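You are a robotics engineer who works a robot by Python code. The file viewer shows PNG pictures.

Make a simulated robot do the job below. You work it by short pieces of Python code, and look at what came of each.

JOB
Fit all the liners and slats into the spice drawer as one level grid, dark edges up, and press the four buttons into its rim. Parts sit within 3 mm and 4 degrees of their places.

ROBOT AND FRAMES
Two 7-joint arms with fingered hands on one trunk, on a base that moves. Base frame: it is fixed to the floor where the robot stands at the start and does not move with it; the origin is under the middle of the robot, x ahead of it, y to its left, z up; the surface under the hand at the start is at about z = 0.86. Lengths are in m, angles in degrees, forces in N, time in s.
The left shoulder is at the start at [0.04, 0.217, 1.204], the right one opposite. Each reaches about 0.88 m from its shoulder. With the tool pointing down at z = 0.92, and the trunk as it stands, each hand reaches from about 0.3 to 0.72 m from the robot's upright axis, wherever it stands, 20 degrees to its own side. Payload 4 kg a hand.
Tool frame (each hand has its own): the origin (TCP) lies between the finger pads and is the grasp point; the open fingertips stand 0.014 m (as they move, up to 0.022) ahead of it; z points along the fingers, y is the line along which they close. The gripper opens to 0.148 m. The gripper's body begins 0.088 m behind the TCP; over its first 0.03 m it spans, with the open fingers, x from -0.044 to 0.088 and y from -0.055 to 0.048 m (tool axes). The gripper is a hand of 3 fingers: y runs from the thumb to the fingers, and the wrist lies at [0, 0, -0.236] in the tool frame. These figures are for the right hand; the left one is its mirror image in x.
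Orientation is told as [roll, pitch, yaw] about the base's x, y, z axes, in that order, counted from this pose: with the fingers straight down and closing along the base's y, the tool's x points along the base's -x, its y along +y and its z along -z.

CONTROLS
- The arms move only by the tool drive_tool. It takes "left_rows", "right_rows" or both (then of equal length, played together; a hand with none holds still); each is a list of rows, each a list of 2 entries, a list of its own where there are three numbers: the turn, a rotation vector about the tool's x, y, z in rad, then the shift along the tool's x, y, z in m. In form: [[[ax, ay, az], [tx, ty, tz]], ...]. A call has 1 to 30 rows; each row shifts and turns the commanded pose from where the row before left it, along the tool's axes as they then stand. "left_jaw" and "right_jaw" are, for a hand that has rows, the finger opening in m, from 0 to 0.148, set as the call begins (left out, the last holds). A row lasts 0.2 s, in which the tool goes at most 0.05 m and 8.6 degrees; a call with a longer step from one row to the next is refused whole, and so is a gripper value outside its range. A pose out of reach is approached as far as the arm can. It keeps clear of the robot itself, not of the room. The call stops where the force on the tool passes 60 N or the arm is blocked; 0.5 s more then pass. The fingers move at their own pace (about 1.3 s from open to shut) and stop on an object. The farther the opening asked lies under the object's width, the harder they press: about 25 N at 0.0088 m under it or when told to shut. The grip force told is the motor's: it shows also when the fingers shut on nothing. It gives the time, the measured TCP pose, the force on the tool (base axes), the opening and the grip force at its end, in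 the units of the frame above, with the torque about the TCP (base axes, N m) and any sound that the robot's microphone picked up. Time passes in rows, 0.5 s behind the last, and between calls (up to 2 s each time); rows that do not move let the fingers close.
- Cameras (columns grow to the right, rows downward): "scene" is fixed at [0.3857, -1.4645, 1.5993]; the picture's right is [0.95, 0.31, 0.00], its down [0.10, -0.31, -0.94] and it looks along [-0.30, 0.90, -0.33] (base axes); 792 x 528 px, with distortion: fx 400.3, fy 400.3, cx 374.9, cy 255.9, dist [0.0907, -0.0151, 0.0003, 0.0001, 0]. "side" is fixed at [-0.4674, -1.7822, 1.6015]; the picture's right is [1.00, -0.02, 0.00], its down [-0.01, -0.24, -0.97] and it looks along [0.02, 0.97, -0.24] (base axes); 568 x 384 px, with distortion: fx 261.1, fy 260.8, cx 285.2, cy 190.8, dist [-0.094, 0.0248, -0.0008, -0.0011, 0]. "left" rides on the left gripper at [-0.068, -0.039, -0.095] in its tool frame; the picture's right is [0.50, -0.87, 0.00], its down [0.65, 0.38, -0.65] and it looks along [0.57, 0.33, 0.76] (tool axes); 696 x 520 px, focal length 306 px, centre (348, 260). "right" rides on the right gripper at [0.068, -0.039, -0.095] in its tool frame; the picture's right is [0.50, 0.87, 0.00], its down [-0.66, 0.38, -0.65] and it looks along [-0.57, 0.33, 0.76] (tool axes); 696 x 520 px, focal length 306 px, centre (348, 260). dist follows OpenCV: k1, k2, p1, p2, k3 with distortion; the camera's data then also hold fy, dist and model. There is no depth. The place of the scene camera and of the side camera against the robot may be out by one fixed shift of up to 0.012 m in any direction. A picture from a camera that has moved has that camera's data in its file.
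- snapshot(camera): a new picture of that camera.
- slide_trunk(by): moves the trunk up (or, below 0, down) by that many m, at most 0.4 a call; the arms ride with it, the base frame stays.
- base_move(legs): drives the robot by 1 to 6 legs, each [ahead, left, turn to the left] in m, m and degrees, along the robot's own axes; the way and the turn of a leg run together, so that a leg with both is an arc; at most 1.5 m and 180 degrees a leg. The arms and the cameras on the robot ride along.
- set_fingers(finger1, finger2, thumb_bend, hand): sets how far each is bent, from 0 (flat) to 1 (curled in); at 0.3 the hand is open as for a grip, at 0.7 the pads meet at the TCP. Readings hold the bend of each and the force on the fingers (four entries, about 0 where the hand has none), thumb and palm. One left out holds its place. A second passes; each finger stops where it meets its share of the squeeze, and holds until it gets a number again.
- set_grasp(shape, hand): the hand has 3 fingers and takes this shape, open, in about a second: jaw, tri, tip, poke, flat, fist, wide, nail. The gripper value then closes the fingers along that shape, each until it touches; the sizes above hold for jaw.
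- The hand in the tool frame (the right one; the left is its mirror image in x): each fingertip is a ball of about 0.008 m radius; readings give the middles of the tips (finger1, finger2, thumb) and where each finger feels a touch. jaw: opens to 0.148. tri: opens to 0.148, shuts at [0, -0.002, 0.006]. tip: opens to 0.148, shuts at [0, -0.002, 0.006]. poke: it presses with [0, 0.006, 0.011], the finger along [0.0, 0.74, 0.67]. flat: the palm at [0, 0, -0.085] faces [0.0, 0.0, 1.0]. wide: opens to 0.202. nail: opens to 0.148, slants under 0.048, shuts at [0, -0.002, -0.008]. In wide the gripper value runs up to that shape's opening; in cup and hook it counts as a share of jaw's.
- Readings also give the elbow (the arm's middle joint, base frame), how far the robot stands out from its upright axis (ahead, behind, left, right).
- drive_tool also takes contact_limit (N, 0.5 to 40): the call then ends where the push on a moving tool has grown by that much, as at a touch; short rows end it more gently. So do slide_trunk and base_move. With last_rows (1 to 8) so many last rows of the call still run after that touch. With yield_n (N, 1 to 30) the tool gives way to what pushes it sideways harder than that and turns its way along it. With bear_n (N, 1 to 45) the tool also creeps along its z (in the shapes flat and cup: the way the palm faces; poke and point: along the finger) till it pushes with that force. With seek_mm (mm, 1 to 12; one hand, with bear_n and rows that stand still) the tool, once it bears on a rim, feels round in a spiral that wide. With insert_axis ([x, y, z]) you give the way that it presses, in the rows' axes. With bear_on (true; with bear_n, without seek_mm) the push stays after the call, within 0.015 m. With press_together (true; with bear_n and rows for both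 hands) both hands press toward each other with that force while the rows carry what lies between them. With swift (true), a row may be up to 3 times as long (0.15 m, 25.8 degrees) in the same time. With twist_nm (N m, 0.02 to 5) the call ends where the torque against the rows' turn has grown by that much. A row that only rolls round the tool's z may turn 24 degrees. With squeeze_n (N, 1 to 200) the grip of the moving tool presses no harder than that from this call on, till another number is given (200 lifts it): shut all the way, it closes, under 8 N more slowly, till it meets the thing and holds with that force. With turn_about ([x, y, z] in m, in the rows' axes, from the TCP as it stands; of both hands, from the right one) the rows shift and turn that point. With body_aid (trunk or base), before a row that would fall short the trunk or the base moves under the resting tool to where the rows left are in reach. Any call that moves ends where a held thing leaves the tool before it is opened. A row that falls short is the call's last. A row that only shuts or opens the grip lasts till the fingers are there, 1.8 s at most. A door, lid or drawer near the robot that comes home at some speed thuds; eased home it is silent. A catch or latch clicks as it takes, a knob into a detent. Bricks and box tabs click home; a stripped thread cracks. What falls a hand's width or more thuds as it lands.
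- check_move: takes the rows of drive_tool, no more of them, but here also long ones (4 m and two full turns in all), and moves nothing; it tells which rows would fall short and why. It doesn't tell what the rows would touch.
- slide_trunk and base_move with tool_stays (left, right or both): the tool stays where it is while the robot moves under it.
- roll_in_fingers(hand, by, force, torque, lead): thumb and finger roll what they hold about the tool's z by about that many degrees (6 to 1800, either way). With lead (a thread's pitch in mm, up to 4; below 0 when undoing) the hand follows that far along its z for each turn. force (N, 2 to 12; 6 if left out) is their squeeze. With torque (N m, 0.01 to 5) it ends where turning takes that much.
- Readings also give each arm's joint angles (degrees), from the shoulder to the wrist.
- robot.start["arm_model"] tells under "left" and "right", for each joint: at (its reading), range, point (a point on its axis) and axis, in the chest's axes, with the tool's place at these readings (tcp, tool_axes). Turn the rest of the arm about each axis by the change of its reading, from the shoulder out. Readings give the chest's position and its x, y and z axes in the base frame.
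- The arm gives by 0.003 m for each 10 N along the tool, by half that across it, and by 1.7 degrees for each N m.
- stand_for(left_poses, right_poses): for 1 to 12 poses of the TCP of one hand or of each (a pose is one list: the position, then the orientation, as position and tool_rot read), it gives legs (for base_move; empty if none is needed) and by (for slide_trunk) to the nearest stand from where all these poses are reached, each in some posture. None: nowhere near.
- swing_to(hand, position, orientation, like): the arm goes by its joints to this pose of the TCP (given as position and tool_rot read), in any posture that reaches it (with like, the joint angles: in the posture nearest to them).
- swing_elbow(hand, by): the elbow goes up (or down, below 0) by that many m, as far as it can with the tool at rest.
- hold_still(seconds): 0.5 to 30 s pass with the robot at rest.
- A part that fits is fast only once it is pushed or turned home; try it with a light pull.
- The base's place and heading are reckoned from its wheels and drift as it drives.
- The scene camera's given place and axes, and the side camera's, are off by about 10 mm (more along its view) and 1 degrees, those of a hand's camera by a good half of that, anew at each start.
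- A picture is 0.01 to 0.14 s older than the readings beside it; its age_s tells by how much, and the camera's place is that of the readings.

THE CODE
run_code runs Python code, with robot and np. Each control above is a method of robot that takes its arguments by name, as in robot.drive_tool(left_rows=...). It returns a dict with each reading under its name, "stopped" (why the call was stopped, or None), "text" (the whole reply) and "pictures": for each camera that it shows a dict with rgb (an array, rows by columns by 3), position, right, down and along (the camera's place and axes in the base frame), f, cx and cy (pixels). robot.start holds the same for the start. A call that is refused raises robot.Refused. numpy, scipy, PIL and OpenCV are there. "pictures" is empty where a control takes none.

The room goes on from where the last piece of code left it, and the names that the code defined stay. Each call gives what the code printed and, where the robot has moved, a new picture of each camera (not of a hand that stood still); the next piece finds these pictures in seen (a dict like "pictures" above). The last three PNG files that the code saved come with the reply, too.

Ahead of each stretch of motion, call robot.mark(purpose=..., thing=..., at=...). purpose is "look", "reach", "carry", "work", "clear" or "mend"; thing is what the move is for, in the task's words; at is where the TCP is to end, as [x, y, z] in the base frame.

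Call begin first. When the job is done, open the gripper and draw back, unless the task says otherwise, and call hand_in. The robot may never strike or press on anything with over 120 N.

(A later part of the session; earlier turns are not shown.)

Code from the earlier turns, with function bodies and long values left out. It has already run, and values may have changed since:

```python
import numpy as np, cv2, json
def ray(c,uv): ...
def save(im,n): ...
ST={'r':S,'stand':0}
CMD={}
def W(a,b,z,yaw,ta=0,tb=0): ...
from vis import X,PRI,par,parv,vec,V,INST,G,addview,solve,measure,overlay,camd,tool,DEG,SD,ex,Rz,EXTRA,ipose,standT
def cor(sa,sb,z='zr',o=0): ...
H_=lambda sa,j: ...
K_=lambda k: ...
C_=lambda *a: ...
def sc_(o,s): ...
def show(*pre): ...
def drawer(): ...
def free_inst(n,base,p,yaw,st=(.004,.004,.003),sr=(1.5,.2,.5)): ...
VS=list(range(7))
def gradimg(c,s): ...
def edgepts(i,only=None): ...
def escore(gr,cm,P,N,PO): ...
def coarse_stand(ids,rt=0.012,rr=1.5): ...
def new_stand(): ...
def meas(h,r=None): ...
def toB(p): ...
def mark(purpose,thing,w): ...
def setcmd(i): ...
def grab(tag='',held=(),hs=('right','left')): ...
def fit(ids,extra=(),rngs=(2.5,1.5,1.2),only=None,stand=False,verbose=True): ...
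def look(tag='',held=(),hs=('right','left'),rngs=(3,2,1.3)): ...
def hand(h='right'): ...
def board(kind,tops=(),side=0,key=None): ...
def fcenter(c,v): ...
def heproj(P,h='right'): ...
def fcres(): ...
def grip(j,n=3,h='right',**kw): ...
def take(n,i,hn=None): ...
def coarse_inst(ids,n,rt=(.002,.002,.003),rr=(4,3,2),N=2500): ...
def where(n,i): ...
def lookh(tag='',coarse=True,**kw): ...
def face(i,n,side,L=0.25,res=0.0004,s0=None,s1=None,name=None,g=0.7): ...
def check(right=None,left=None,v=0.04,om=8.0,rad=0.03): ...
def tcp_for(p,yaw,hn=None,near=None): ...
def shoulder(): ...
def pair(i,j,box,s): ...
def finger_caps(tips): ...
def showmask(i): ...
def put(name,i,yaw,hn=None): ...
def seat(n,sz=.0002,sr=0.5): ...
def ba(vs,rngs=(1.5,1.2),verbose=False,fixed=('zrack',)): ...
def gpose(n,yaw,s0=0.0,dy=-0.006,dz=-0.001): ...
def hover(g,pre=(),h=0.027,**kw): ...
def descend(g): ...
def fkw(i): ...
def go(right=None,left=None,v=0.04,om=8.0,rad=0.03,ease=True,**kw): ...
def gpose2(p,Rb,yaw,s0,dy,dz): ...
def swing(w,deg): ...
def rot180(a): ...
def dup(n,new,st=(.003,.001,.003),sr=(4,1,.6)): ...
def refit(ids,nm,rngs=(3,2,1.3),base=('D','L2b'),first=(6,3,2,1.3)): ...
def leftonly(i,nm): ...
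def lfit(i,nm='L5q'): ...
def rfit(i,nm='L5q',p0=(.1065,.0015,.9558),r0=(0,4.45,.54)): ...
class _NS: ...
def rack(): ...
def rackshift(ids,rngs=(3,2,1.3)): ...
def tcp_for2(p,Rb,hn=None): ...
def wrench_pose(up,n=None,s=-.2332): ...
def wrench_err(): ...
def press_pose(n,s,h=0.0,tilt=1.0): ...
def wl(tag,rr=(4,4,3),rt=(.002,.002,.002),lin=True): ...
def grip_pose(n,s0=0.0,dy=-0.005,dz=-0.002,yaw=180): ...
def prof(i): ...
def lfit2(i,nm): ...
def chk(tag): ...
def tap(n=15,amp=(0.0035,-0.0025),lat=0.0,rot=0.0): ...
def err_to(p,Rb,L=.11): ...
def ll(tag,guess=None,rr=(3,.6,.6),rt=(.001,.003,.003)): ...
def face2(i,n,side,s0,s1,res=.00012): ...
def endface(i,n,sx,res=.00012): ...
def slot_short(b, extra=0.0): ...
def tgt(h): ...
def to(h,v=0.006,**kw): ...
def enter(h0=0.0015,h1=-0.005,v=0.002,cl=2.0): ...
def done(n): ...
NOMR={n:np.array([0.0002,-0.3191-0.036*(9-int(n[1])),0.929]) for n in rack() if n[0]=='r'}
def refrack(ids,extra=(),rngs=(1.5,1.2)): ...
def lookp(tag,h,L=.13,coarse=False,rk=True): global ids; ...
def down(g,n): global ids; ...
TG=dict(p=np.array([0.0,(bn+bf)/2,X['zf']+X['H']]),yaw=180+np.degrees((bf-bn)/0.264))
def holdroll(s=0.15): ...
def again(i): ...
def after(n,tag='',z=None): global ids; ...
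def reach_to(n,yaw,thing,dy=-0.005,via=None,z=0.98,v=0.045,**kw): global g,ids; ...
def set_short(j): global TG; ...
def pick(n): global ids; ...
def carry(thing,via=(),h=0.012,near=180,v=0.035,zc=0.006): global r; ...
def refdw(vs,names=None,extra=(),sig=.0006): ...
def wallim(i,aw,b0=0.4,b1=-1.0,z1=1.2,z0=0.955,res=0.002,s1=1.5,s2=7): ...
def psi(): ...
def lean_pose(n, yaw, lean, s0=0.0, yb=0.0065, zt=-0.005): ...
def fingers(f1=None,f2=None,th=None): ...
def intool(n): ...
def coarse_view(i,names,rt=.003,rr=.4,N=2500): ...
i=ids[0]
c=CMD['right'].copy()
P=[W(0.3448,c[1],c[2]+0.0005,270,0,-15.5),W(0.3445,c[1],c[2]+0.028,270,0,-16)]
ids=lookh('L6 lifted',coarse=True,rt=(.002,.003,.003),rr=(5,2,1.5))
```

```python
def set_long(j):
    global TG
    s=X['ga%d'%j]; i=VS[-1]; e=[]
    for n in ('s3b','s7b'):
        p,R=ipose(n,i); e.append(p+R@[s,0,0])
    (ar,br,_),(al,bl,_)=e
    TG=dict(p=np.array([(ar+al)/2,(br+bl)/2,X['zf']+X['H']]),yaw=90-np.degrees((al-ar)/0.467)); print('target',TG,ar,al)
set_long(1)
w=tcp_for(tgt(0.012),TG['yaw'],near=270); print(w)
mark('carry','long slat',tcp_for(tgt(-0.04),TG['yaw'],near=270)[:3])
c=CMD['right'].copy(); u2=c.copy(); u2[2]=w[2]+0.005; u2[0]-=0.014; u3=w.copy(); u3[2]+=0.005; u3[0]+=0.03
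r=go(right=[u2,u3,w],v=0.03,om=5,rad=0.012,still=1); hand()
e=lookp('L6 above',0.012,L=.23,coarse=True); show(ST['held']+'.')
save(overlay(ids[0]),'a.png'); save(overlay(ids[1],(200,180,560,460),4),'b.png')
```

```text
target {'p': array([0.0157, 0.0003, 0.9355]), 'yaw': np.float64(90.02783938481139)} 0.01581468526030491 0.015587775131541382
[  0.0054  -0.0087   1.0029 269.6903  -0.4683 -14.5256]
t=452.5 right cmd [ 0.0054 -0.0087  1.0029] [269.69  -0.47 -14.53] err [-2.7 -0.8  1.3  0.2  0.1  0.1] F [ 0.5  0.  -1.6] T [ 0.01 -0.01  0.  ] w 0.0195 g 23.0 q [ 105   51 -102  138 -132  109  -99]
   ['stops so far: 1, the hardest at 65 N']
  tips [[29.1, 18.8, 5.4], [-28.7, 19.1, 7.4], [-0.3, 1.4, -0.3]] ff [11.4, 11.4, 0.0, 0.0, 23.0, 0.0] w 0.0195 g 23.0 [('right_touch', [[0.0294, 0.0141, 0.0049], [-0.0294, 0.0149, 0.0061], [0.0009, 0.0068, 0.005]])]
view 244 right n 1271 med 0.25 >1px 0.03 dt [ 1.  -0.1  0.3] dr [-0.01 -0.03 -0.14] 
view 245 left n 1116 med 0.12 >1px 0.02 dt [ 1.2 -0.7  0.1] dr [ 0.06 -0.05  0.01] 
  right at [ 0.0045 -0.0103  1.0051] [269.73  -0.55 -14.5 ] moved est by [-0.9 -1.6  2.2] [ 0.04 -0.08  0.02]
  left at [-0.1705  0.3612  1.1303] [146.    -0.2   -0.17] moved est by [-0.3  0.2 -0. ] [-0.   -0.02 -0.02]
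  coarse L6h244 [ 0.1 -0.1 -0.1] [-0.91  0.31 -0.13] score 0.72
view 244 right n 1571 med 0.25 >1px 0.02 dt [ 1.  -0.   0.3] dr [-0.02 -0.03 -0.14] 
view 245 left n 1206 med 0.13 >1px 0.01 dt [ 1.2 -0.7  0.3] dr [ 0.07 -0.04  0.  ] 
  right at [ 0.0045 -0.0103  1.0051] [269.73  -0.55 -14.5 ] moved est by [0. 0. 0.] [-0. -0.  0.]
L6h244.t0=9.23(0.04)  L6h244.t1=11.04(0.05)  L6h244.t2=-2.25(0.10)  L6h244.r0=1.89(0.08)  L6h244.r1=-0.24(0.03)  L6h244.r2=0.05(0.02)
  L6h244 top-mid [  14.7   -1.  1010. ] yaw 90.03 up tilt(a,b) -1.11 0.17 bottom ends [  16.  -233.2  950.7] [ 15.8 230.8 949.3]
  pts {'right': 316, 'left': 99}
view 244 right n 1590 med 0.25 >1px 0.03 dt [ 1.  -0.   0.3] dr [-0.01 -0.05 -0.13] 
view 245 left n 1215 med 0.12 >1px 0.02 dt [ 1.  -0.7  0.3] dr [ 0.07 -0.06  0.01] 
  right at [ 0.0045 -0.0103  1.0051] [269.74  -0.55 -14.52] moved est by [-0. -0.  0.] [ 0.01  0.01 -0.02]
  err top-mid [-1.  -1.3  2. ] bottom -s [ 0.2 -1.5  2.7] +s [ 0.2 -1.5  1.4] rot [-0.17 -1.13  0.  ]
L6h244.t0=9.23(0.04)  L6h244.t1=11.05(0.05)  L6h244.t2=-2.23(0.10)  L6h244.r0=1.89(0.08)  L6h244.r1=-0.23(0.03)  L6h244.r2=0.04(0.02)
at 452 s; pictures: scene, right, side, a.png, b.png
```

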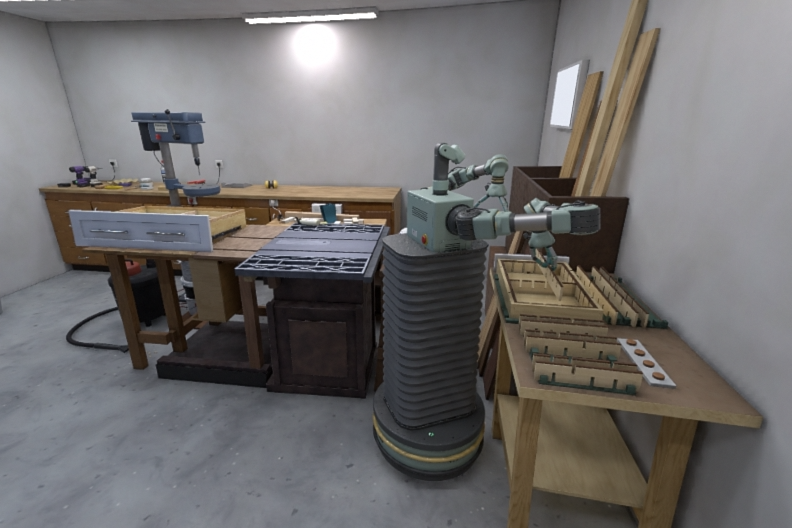

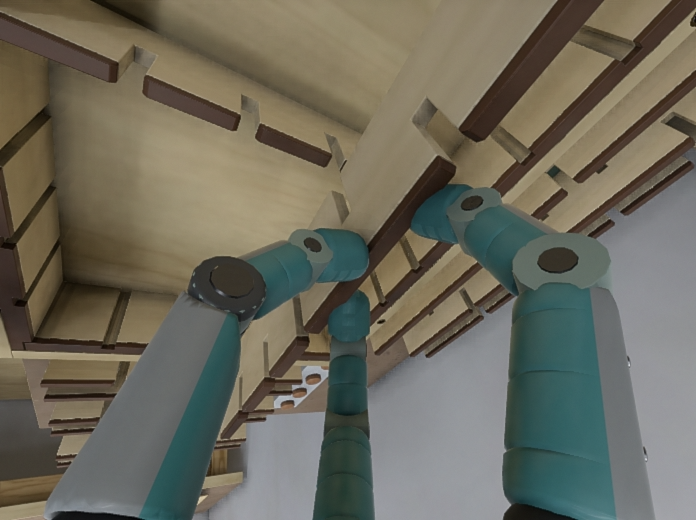

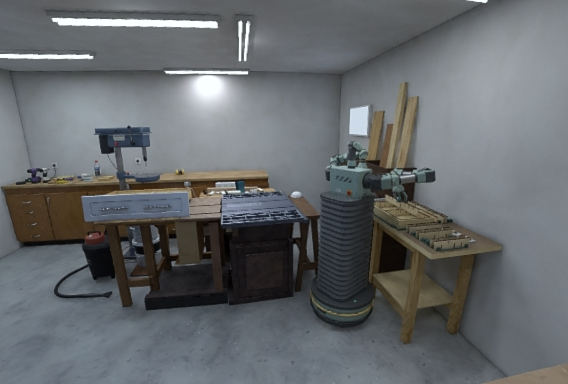

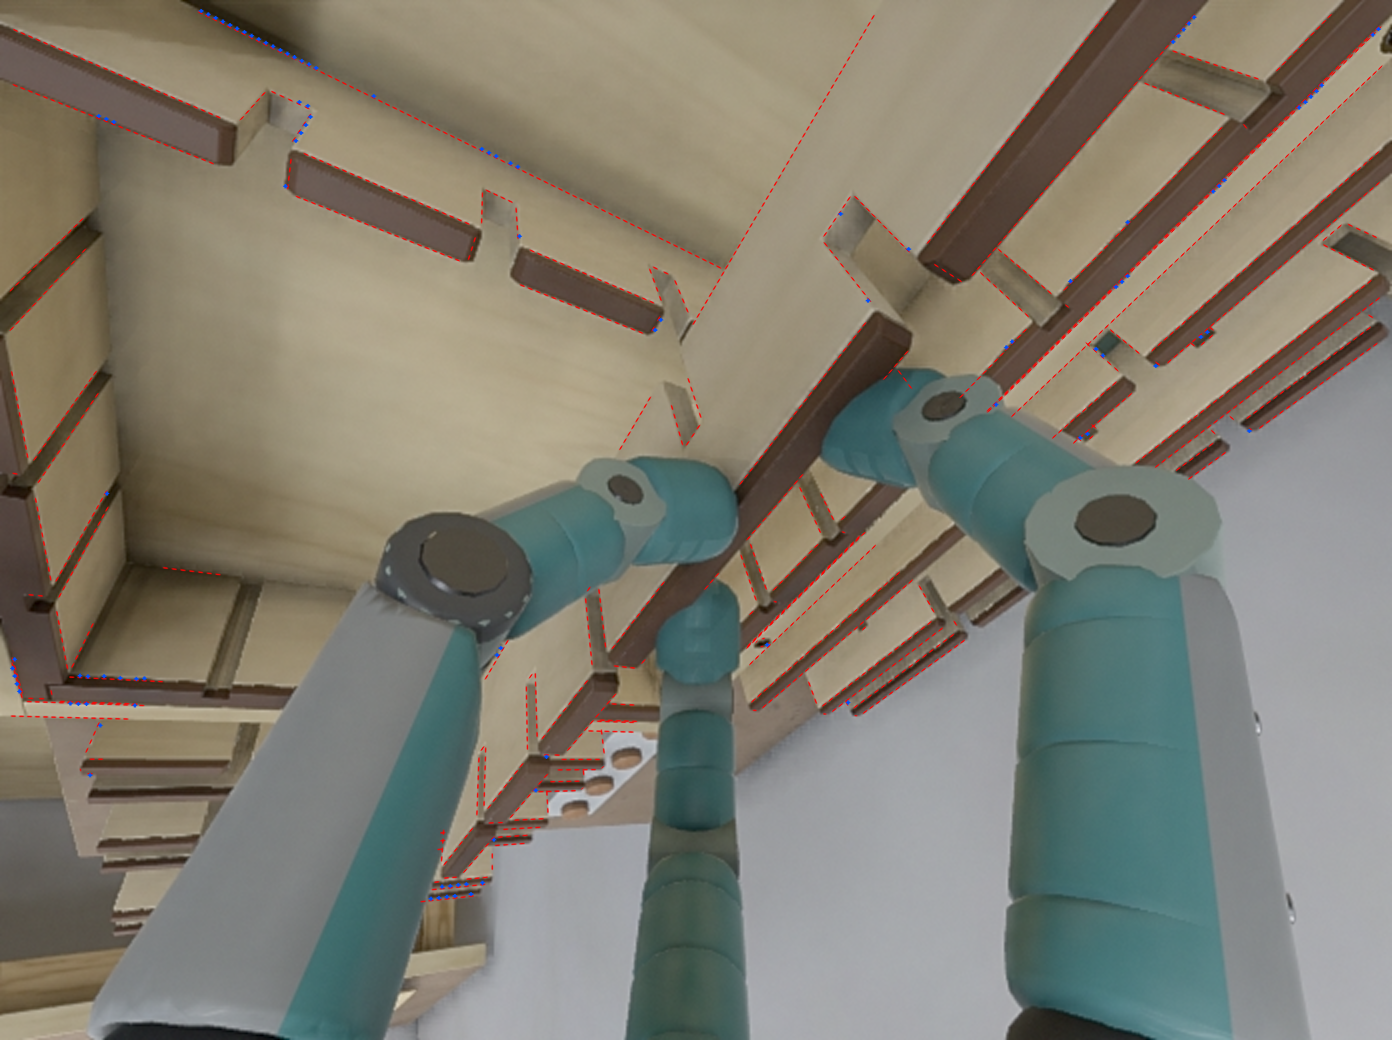

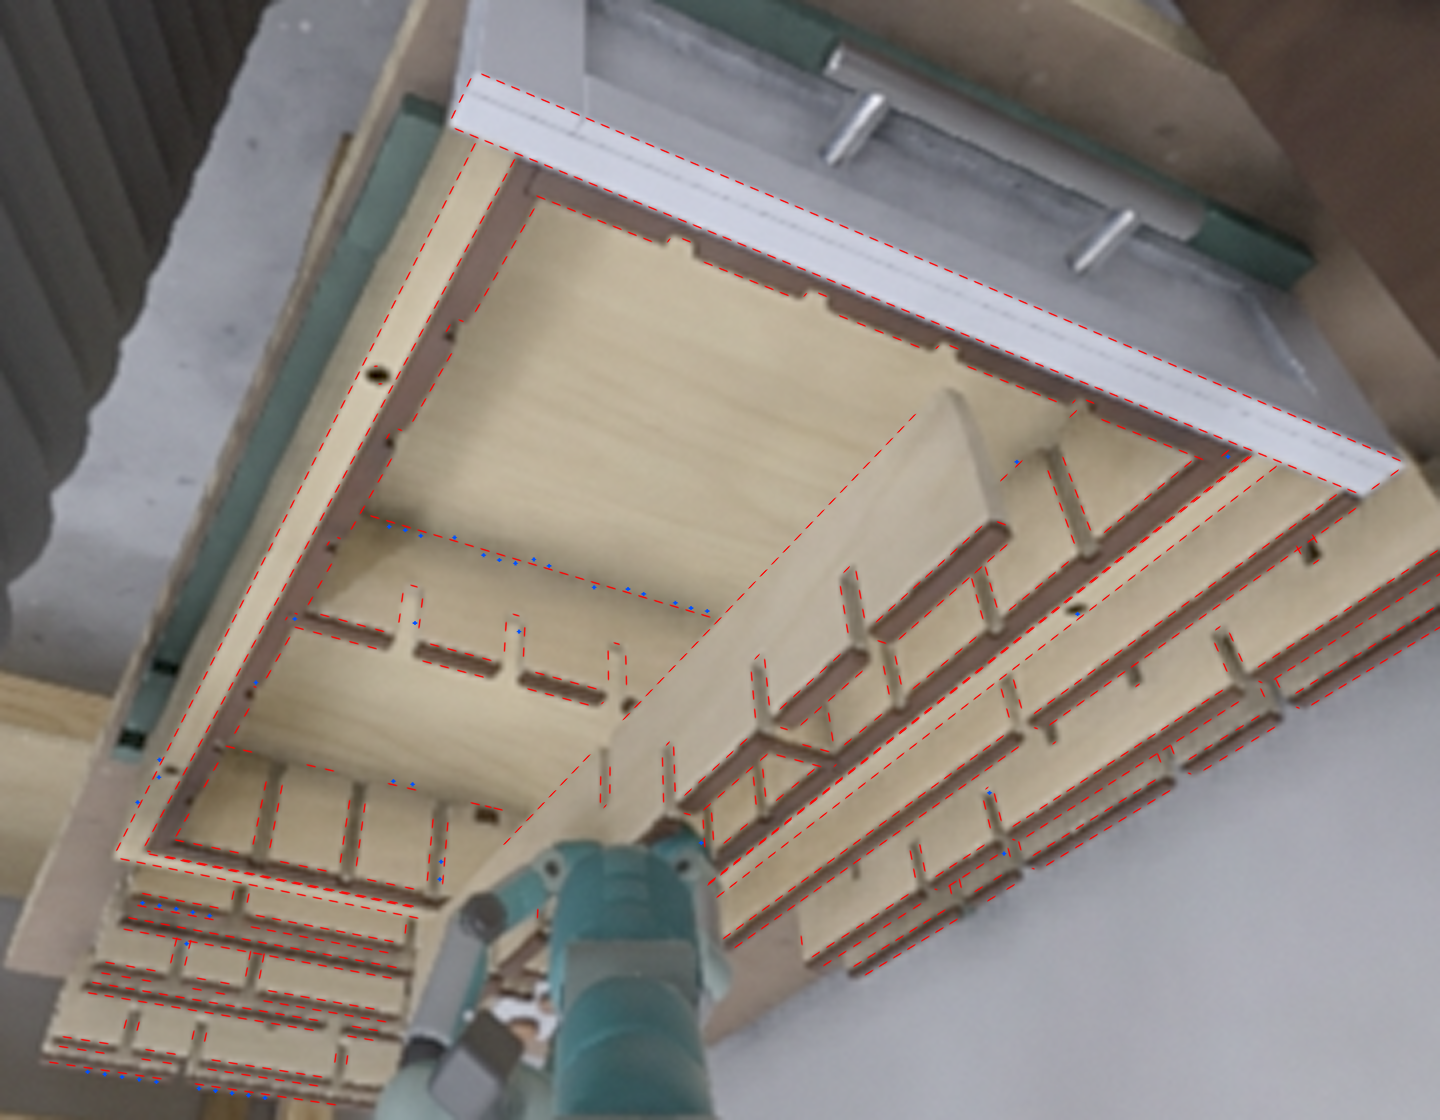

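```python
refdw([232,233,234,235]+ids,extra=[ST['held']],sig=.0004); setcmd(ids[0]); set_long(1)
e=err_to(tgt(0.012),Rz(TG['yaw']*DEG),L=.23)
r=to(0.0025,v=0.005)
e=lookp('L6 2mm',0.0025,L=.23)
```

```text
view 232 right n 658 med 0.20 >1px 0.04 dt [-0.   1.5 -0.2] dr [ 0.03 -0.09 -0.08] 
view 233 left n 1251 med 0.15 >1px 0.03 dt [ 1.6 -0.4  1.3] dr [ 0.05  0.01 -0.03] 
view 234 right n 636 med 0.20 >1px 0.04 dt [-1.1  0.8  0. ] dr [-0.03 -0.    0.02] 
view 235 left n 1257 med 0.16 >1px 0.03 dt [ 1.5 -0.6  0.2] dr [ 0.06 -0.02 -0.03] 
view 244 right n 1569 med 0.24 >1px 0.01 dt [1.  0.  0.3] dr [-0.02 -0.05 -0.15] 
view 245 left n 1202 med 0.12 >1px 0.00 dt [ 1.1 -0.6  0.4] dr [ 0.07 -0.05  0.01] 
  L2b [-133.72    0.68  934.89] [ 0.57  0.02 -0.05] change [ 0.03  0.16 -0.1 ] [-0.12 -0.02 -0.01] sd [np.float64(0.05), np.float64(0.08)]
  L5b [134.1    0.53 935.17] [-0.16  0.01 -0.05] change [ 0.14  0.01 -0.25] [ 0.01 -0.   -0.03] sd [np.float64(0.1), np.float64(0.05)]
  s3b [  -0.22 -233.46  935.54] [ 1.33 -0.01  0.02] change [-0.03 -0.03  0.15] [-0.03 -0.   -0.07] sd [np.float64(0.06), np.float64(0.19)]
  s7b [ -0.34 234.01 935.53] [ 0.01 -0.    0.  ] change [0.07 0.05 0.05] [0.03 0.01 0.05] sd [np.float64(0.16), np.float64(0.11)]
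  s4b [ -0.86  -7.5  935.27] [ 0.31  0.01 -0.02] change [ 0.06  0.07 -0.  ] [-0.21 -0.   -0.04] sd [np.float64(0.06), np.float64(0.07)]
  right at [ 0.0046 -0.0102  1.0051] [269.72  -0.56 -14.52] moved est by [ 0.1  0.1 -0.1] [-0.02 -0.02 -0.  ]
target {'p': array([0.0157, 0.0003, 0.9355]), 'yaw': np.float64(90.01549575507929)} 0.0157846365094318 0.01565833545054883
  err top-mid [-1.  -1.2  2. ] bottom -s [ 0.3 -1.4  2.7] +s [ 0.1 -1.4  1.4] rot [-0.16 -1.16  0.02]
t=454.0 right cmd [ 0.0055 -0.0089  0.9937] [269.69  -0.41 -13.36] err [-1.5  1.7 -3.2  0.1  0.1  0.1] F [ 0.   0.1 -2.3] T [0.   0.02 0.01] w 0.0195 g 22.7 q [ 103   51 -102  137 -133  108  -99]
   ['stops so far: 1, the hardest at 65 N']
view 246 right n 1260 med 0.24 >1px 0.02 dt [1.2 0.2 0.4] dr [-0.03 -0.09 -0.02] 
view 247 left n 1118 med 0.12 >1px 0.02 dt [ 1.1 -0.7  0.2] dr [ 0.07 -0.06  0.01] 
  right at [ 0.0052 -0.0081  0.9919] [269.6   -0.47 -13.33] moved est by [-0.3  0.8 -1.8] [-0.09 -0.05  0.02]
  left at [-0.1707  0.3612  1.1304] [146.    -0.19  -0.18] moved est by [-0.2 -0.   0.2] [ 0.01  0.01 -0.01]
view 246 right n 1568 med 0.23 >1px 0.01 dt [1.2 0.2 0.4] dr [-0.03 -0.09 -0.02] 
view 247 left n 1205 med 0.12 >1px 0.00 dt [ 1.1 -0.6  0.3] dr [ 0.07 -0.06  0.  ] 
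  right at [ 0.0053 -0.0081  0.9919] [269.59  -0.47 -13.33] moved est by [ 0. -0.  0.] [-0.  0.  0.]
L6h246.t0=9.28(0.05)  L6h246.t1=10.96(0.05)  L6h246.t2=-2.39(0.10)  L6h246.r0=1.77(0.08)  L6h246.r1=-0.24(0.03)  L6h246.r2=0.07(0.03)
  L6h246 top-mid [ 15.4   1.1 996.7] yaw 89.92 up tilt(a,b) -0.07 0.04 bottom ends [  15.2 -230.9  936.9] [ 15.9 233.1 936.5]
  pts {'right': 316, 'left': 99}
view 246 right n 1578 med 0.23 >1px 0.02 dt [1.2 0.2 0.4] dr [-0.03 -0.09 -0.02] 
view 247 left n 1218 med 0.12 >1px 0.02 dt [ 1.1 -0.6  0.3] dr [ 0.07 -0.05  0.  ] 
  right at [ 0.0053 -0.0081  0.9919] [269.59  -0.47 -13.33] moved est by [ 0. -0. -0.] [-0. -0.  0.]
  err top-mid [-0.3  0.8 -1.7] bottom -s [-0.6  0.8 -1.5] +s [ 0.2  0.8 -1.9] rot [-0.04 -0.07 -0.1 ]
at 454 s; pictures: scene, right, side
```

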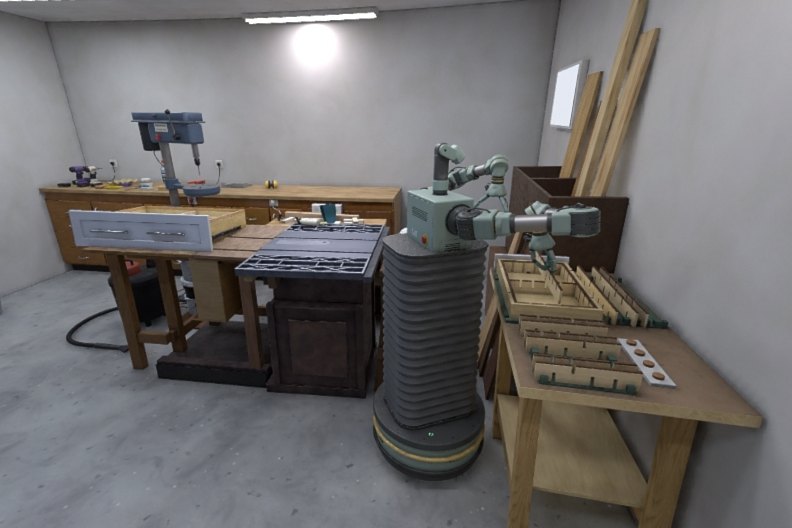

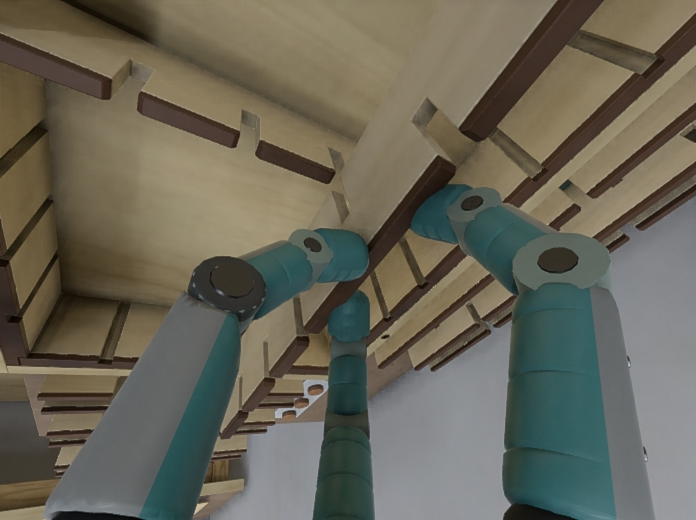

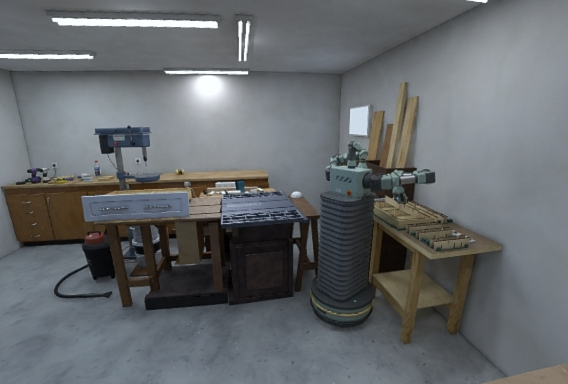

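```python
r=enter(h0=0.0008,h1=-0.004,v=0.0015)
e=lookp('L6 -4mm',-0.004,L=.23)
```

```text
t=455.5 right cmd [ 0.0056 -0.009   0.9871] [269.68  -0.4  -13.26] err [-0.7  1.5 -0.9  0.1  0.   0.2] F [-0.  -0.9 -0.5] T [-0.05  0.01 -0.03] w 0.0195 g 23.4 q [ 102   51 -102  137 -133  107  -99]
   ['stops so far: 1, the hardest at 65 N']
view 248 right n 1250 med 0.24 >1px 0.02 dt [ 1.1  0.4 -0.1] dr [-0.02 -0.06 -0.07] 
view 249 left n 1121 med 0.12 >1px 0.02 dt [ 1.1 -0.7  0.3] dr [ 0.07 -0.05  0.  ] 
  right at [ 0.0062 -0.0086  0.9873] [269.63  -0.49 -13.3 ] moved est by [0.6 0.4 0.1] [-0.05 -0.09 -0.04]
  left at [-0.1705  0.3614  1.1304] [146.    -0.2   -0.17] moved est by [ 0.2  0.1 -0.1] [-0.   -0.01  0.01]
view 248 right n 1541 med 0.23 >1px 0.02 dt [ 1.2  0.4 -0.1] dr [-0.01 -0.06 -0.09] 
view 249 left n 1213 med 0.13 >1px 0.01 dt [ 1.1 -0.7  0.3] dr [ 0.07 -0.05  0.  ] 
  right at [ 0.0062 -0.0086  0.9873] [269.62  -0.49 -13.3 ] moved est by [0.1 0.  0. ] [-0.01  0.    0.01]
L6h248.t0=9.24(0.05)  L6h248.t1=11.00(0.05)  L6h248.t2=-2.29(0.10)  L6h248.r0=1.88(0.08)  L6h248.r1=-0.22(0.03)  L6h248.r2=0.05(0.03)
  L6h248 top-mid [ 16.5   0.6 992. ] yaw 89.93 up tilt(a,b) 0.07 0.09 bottom ends [  16.1 -231.5  932.4] [ 16.7 232.5 931.7]
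  pts {'right': 307, 'left': 101}
view 248 right n 1554 med 0.23 >1px 0.02 dt [ 1.2  0.4 -0.1] dr [-0.02 -0.06 -0.08] 
view 249 left n 1226 med 0.12 >1px 0.02 dt [ 1.1 -0.7  0.3] dr [ 0.07 -0.05  0.  ] 
  right at [ 0.0062 -0.0086  0.9873] [269.62  -0.49 -13.3 ] moved est by [-0.  0.  0.] [ 0.  0. -0.]
  err top-mid [0.7 0.3 0.1] bottom -s [0.3 0.3 0.4] +s [ 1.   0.3 -0.2] rot [-0.09  0.07 -0.08]
at 456 s; pictures: scene, right, side
```

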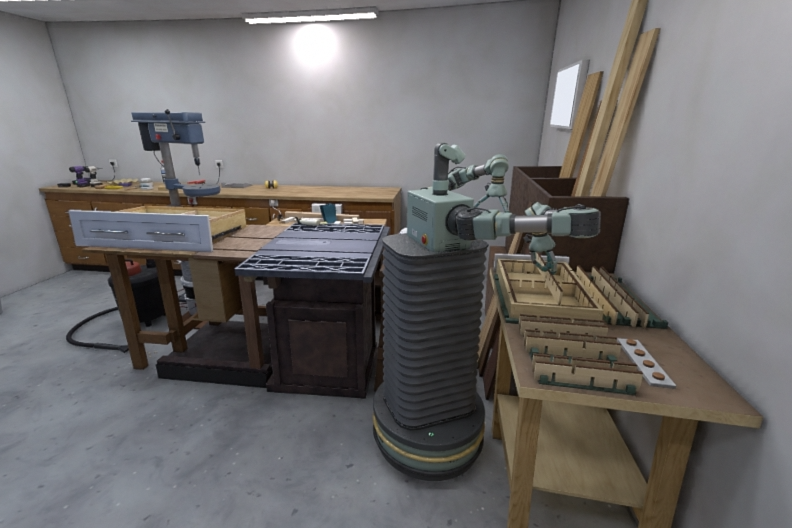

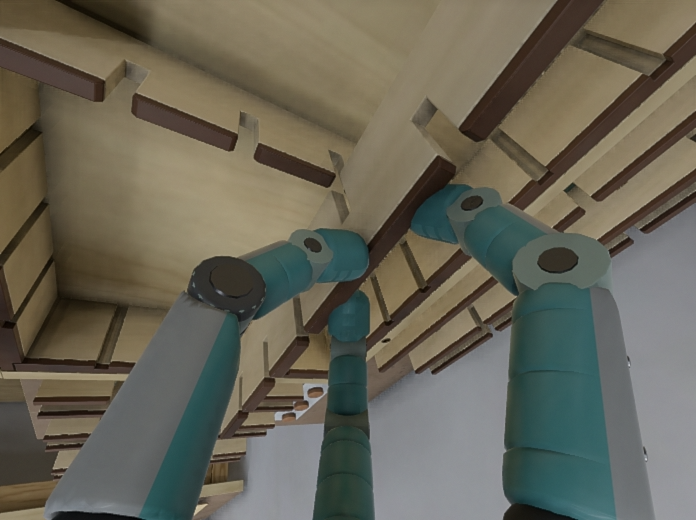

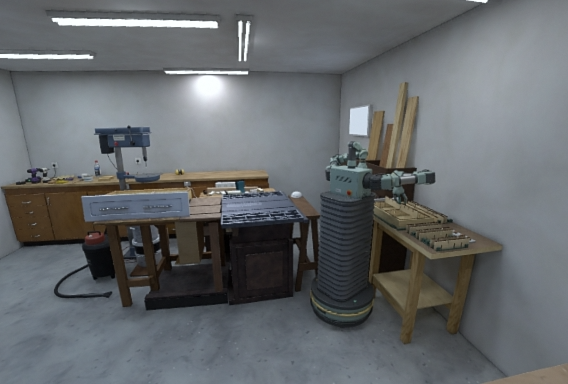

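```python
TG['p'][0]=0.0159
r=to(-0.040,v=0.005,contact_limit=4); hand()
e=lookp('L6 -40mm',-0.040,L=.23)
save(overlay(ids[0]),'a.png')
```

```text
t=457.9 right cmd [ 0.0057 -0.0089  0.9512] [269.69  -0.38 -13.37] err [-1.1  0.6 -1.  -0.  -0.   0.1] F [-0.1 -0.6 -1.6] T [-0.05  0.02 -0.02] w 0.0196 g 19.4 q [  97   51 -105  137 -139  104  -96]
   ['stops so far: 1, the hardest at 65 N']
  tips [[29.1, 18.8, 5.4], [-28.7, 19.1, 7.4], [0.3, 1.8, -0.4]] ff [10.1, 9.7, 0.0, 0.1, 20.1, 0.0] w 0.0196 g 19.4 [('right_touch', [[0.0296, 0.0144, 0.0045], [-0.0293, 0.0137, 0.0061], [0.0016, 0.0057, 0.004]])]
view 250 right n 1143 med 0.31 >1px 0.05 dt [0.2 0.3 0.5] dr [-0.08 -0.03 -0.1 ] 
view 251 left n 1096 med 0.12 >1px 0.02 dt [ 1.2 -0.7  0.1] dr [ 0.06 -0.06  0.  ] 
  right at [ 0.0057 -0.009   0.9507] [269.64  -0.5  -13.31] moved est by [ 0.  -0.1 -0.5] [-0.05 -0.12  0.06]
  left at [-0.1706  0.3613  1.1303] [146.    -0.2   -0.18] moved est by [-0.  -0.1 -0.1] [-0.   -0.   -0.01]
view 250 right n 1434 med 0.28 >1px 0.02 dt [0.2 0.3 0.6] dr [-0.08 -0.01 -0.12] 
view 251 left n 1166 med 0.12 >1px 0.01 dt [ 1.1 -0.7  0. ] dr [ 0.06 -0.07  0.01] 
  right at [ 0.0057 -0.0089  0.9508] [269.63  -0.51 -13.3 ] moved est by [0.1 0.  0.1] [-0.01 -0.01  0.01]
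L6h250.t0=9.24(0.05)  L6h250.t1=10.67(0.06)  L6h250.t2=-2.38(0.11)  L6h250.r0=1.08(0.08)  L6h250.r1=-0.25(0.03)  L6h250.r2=0.10(0.03)
  L6h250 top-mid [ 15.7   0.3 955.5] yaw 89.99 up tilt(a,b) -0.72 0.08 bottom ends [  16.4 -231.8  895.8] [ 16.5 232.2 895.2]
  pts {'right': 313, 'left': 83}
view 250 right n 1462 med 0.30 >1px 0.04 dt [0.3 0.3 0.6] dr [-0.08 -0.01 -0.12] 
view 251 left n 1180 med 0.12 >1px 0.02 dt [ 1.1 -0.7  0.1] dr [ 0.06 -0.06  0.01] 
  right at [ 0.0058 -0.0089  0.9508] [269.63  -0.51 -13.3 ] moved est by [0. 0. 0.] [-0. -0. -0.]
  err top-mid [-0.3 -0.  -0.4] bottom -s [ 0.4 -0.1 -0.1] +s [ 0.6 -0.1 -0.8] rot [-0.09 -0.73 -0.03]
at 458 s; pictures: scene, right, side, a.png
```

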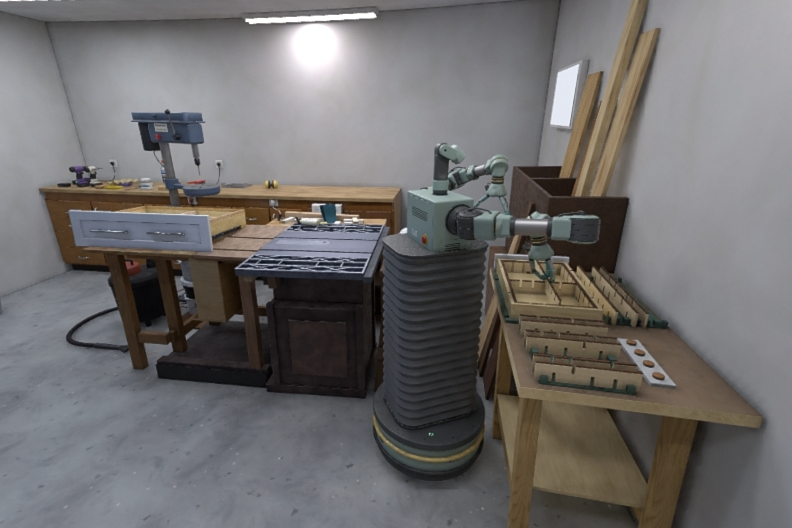

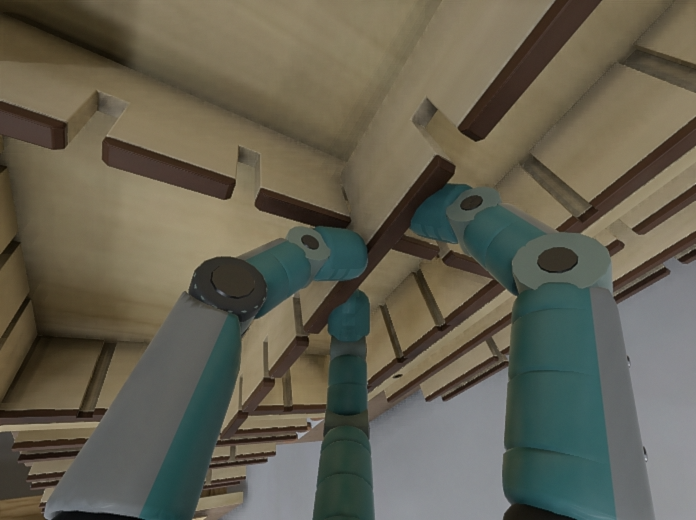

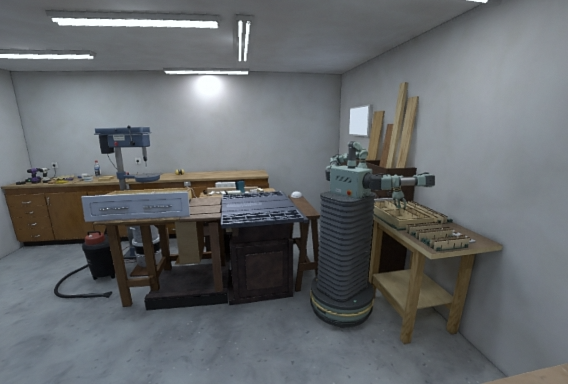

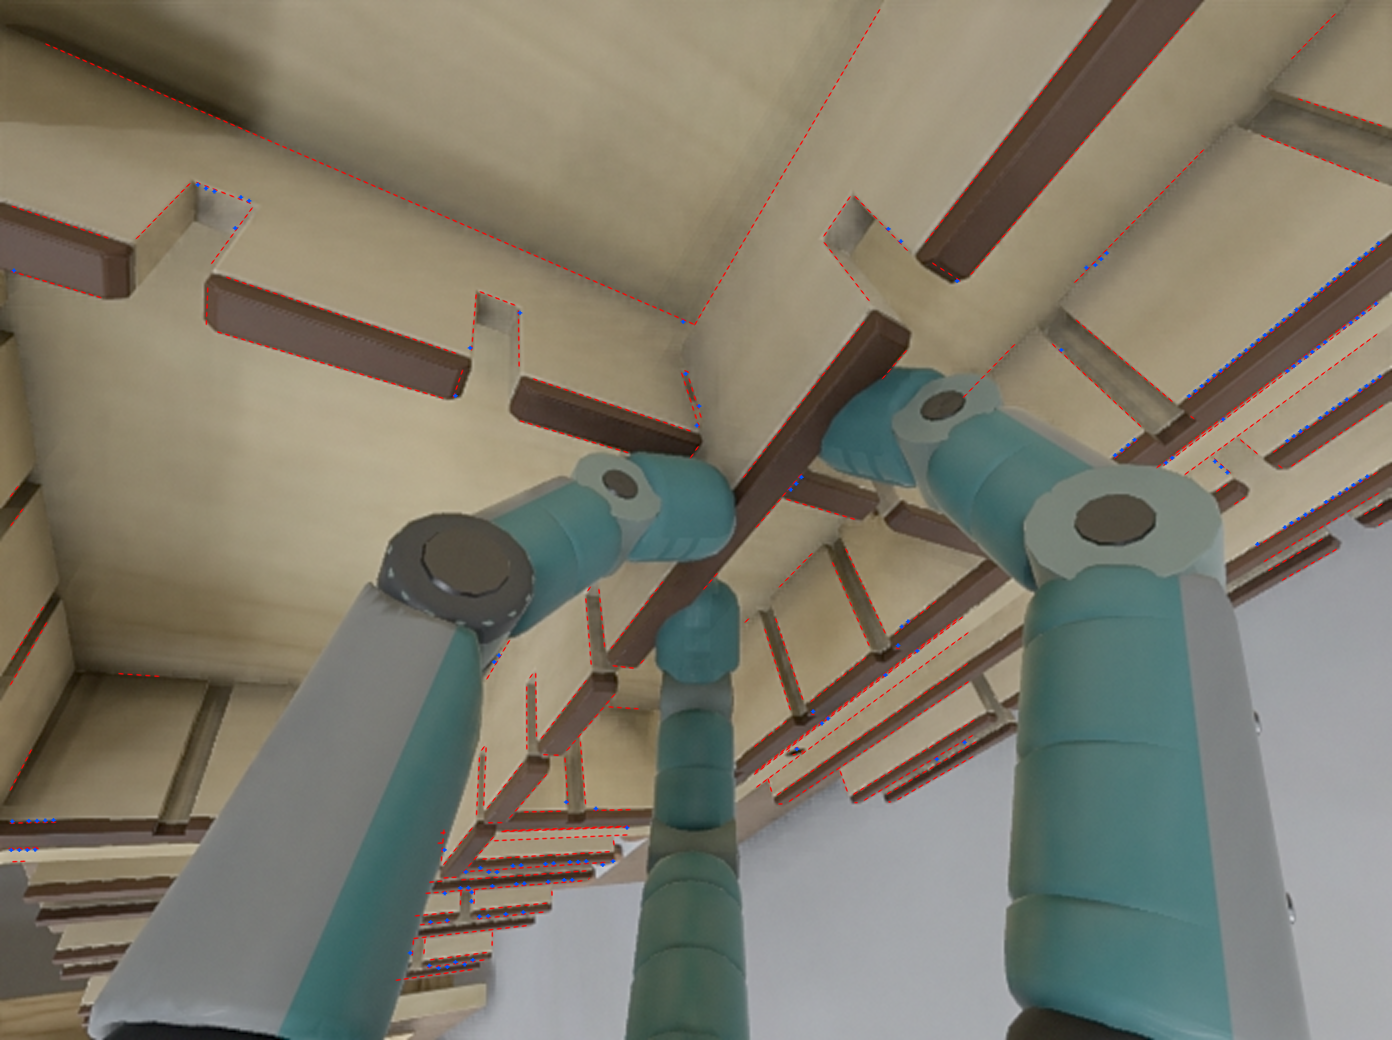

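```python
def thumbgeo(i,uvC,uvB):
    c=camd(i); p,R=tool(i); o=R.T@(c['position']-p); out=[]
    for uv,x in ((uvC,.009),(uvB,.012)):
        d=R.T@ray(c,np.array(uv,float)); q=o+d*(x-o[0])/d[0]; out.append((q*1e3).round(1))
    return out
print('closed',thumbgeo(250,(619/2,484/2),(454/2,566/2)),' .67',thumbgeo(238,(571/2,476/2),(367/2,531/2)),' .64',thumbgeo(232,(544/2,464/2),(330/2,522/2)))
put('L6b',ids[0],90); mark('clear','long slat',CMD['right'][:3])
r=fingers(0.48,0.48,0.70); print([l for l in r['text'].split('\n') if 'sound' in l or 'heard' in l])
after('L6b')
save(overlay(ids[0]),'a.png'); save(overlay(ids[1],(200,180,560,460),4),'b.png')
```

```text
closed [array([  9. , -17.7, -14.2]), array([ 12. , -37. , -45.5])]  .67 [array([  9. , -25.9, -17.3]), array([ 12. , -46.9, -45. ])]  .64 [array([  9. , -30.4, -17.2]), array([ 12. , -50.5, -45.5])]
t=459.3 None bend [0.48, 0.48, 0.7] fingers F [-1.1 -0.3 -0.2] T [ 0.02 -0.01  0.04]
  tips [[41.6, 25.2, 5.2], [-41.3, 24.3, 5.2], [0.1, -7.7, 6.3]] ff [0.0, 0.1, 0.0, 0.0, 0.0, 0.0] w 0.0388 g 0.0 []
[]
view 252 right n 1214 med 0.28 >1px 0.05 dt [0.2 0.3 0.5] dr [-0.08 -0.01 -0.12] 
view 253 left n 1090 med 0.13 >1px 0.02 dt [ 1.2 -0.7  0.1] dr [ 0.06 -0.06  0.01] 
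  right at [ 0.006  -0.0085  0.9508] [269.62  -0.51 -13.32] moved est by [0.2 0.4 0. ] [-0.01  0.   -0.02]
  left at [-0.1707  0.3613  1.1303] [146.01  -0.21  -0.18] moved est by [-0.2 -0.  -0. ] [ 0.01 -0.01  0.  ]
view 252 right n 1459 med 0.24 >1px 0.01 dt [0.3 0.4 0.6] dr [-0.09 -0.   -0.13] 
view 253 left n 1160 med 0.13 >1px 0.01 dt [ 1.2 -0.7  0.1] dr [ 0.06 -0.06  0.01] 
  L6b top-mid [ 15.8   0.2 935.3] yaw 90.01 up tilt(a,b) -0.48 0.01 bottom ends [  16.4 -231.8  875.4] [ 16.3 232.2 875.3]
  pts {'right': 264, 'left': 78}
at 459 s; pictures: scene, right, side, a.png, b.png
```

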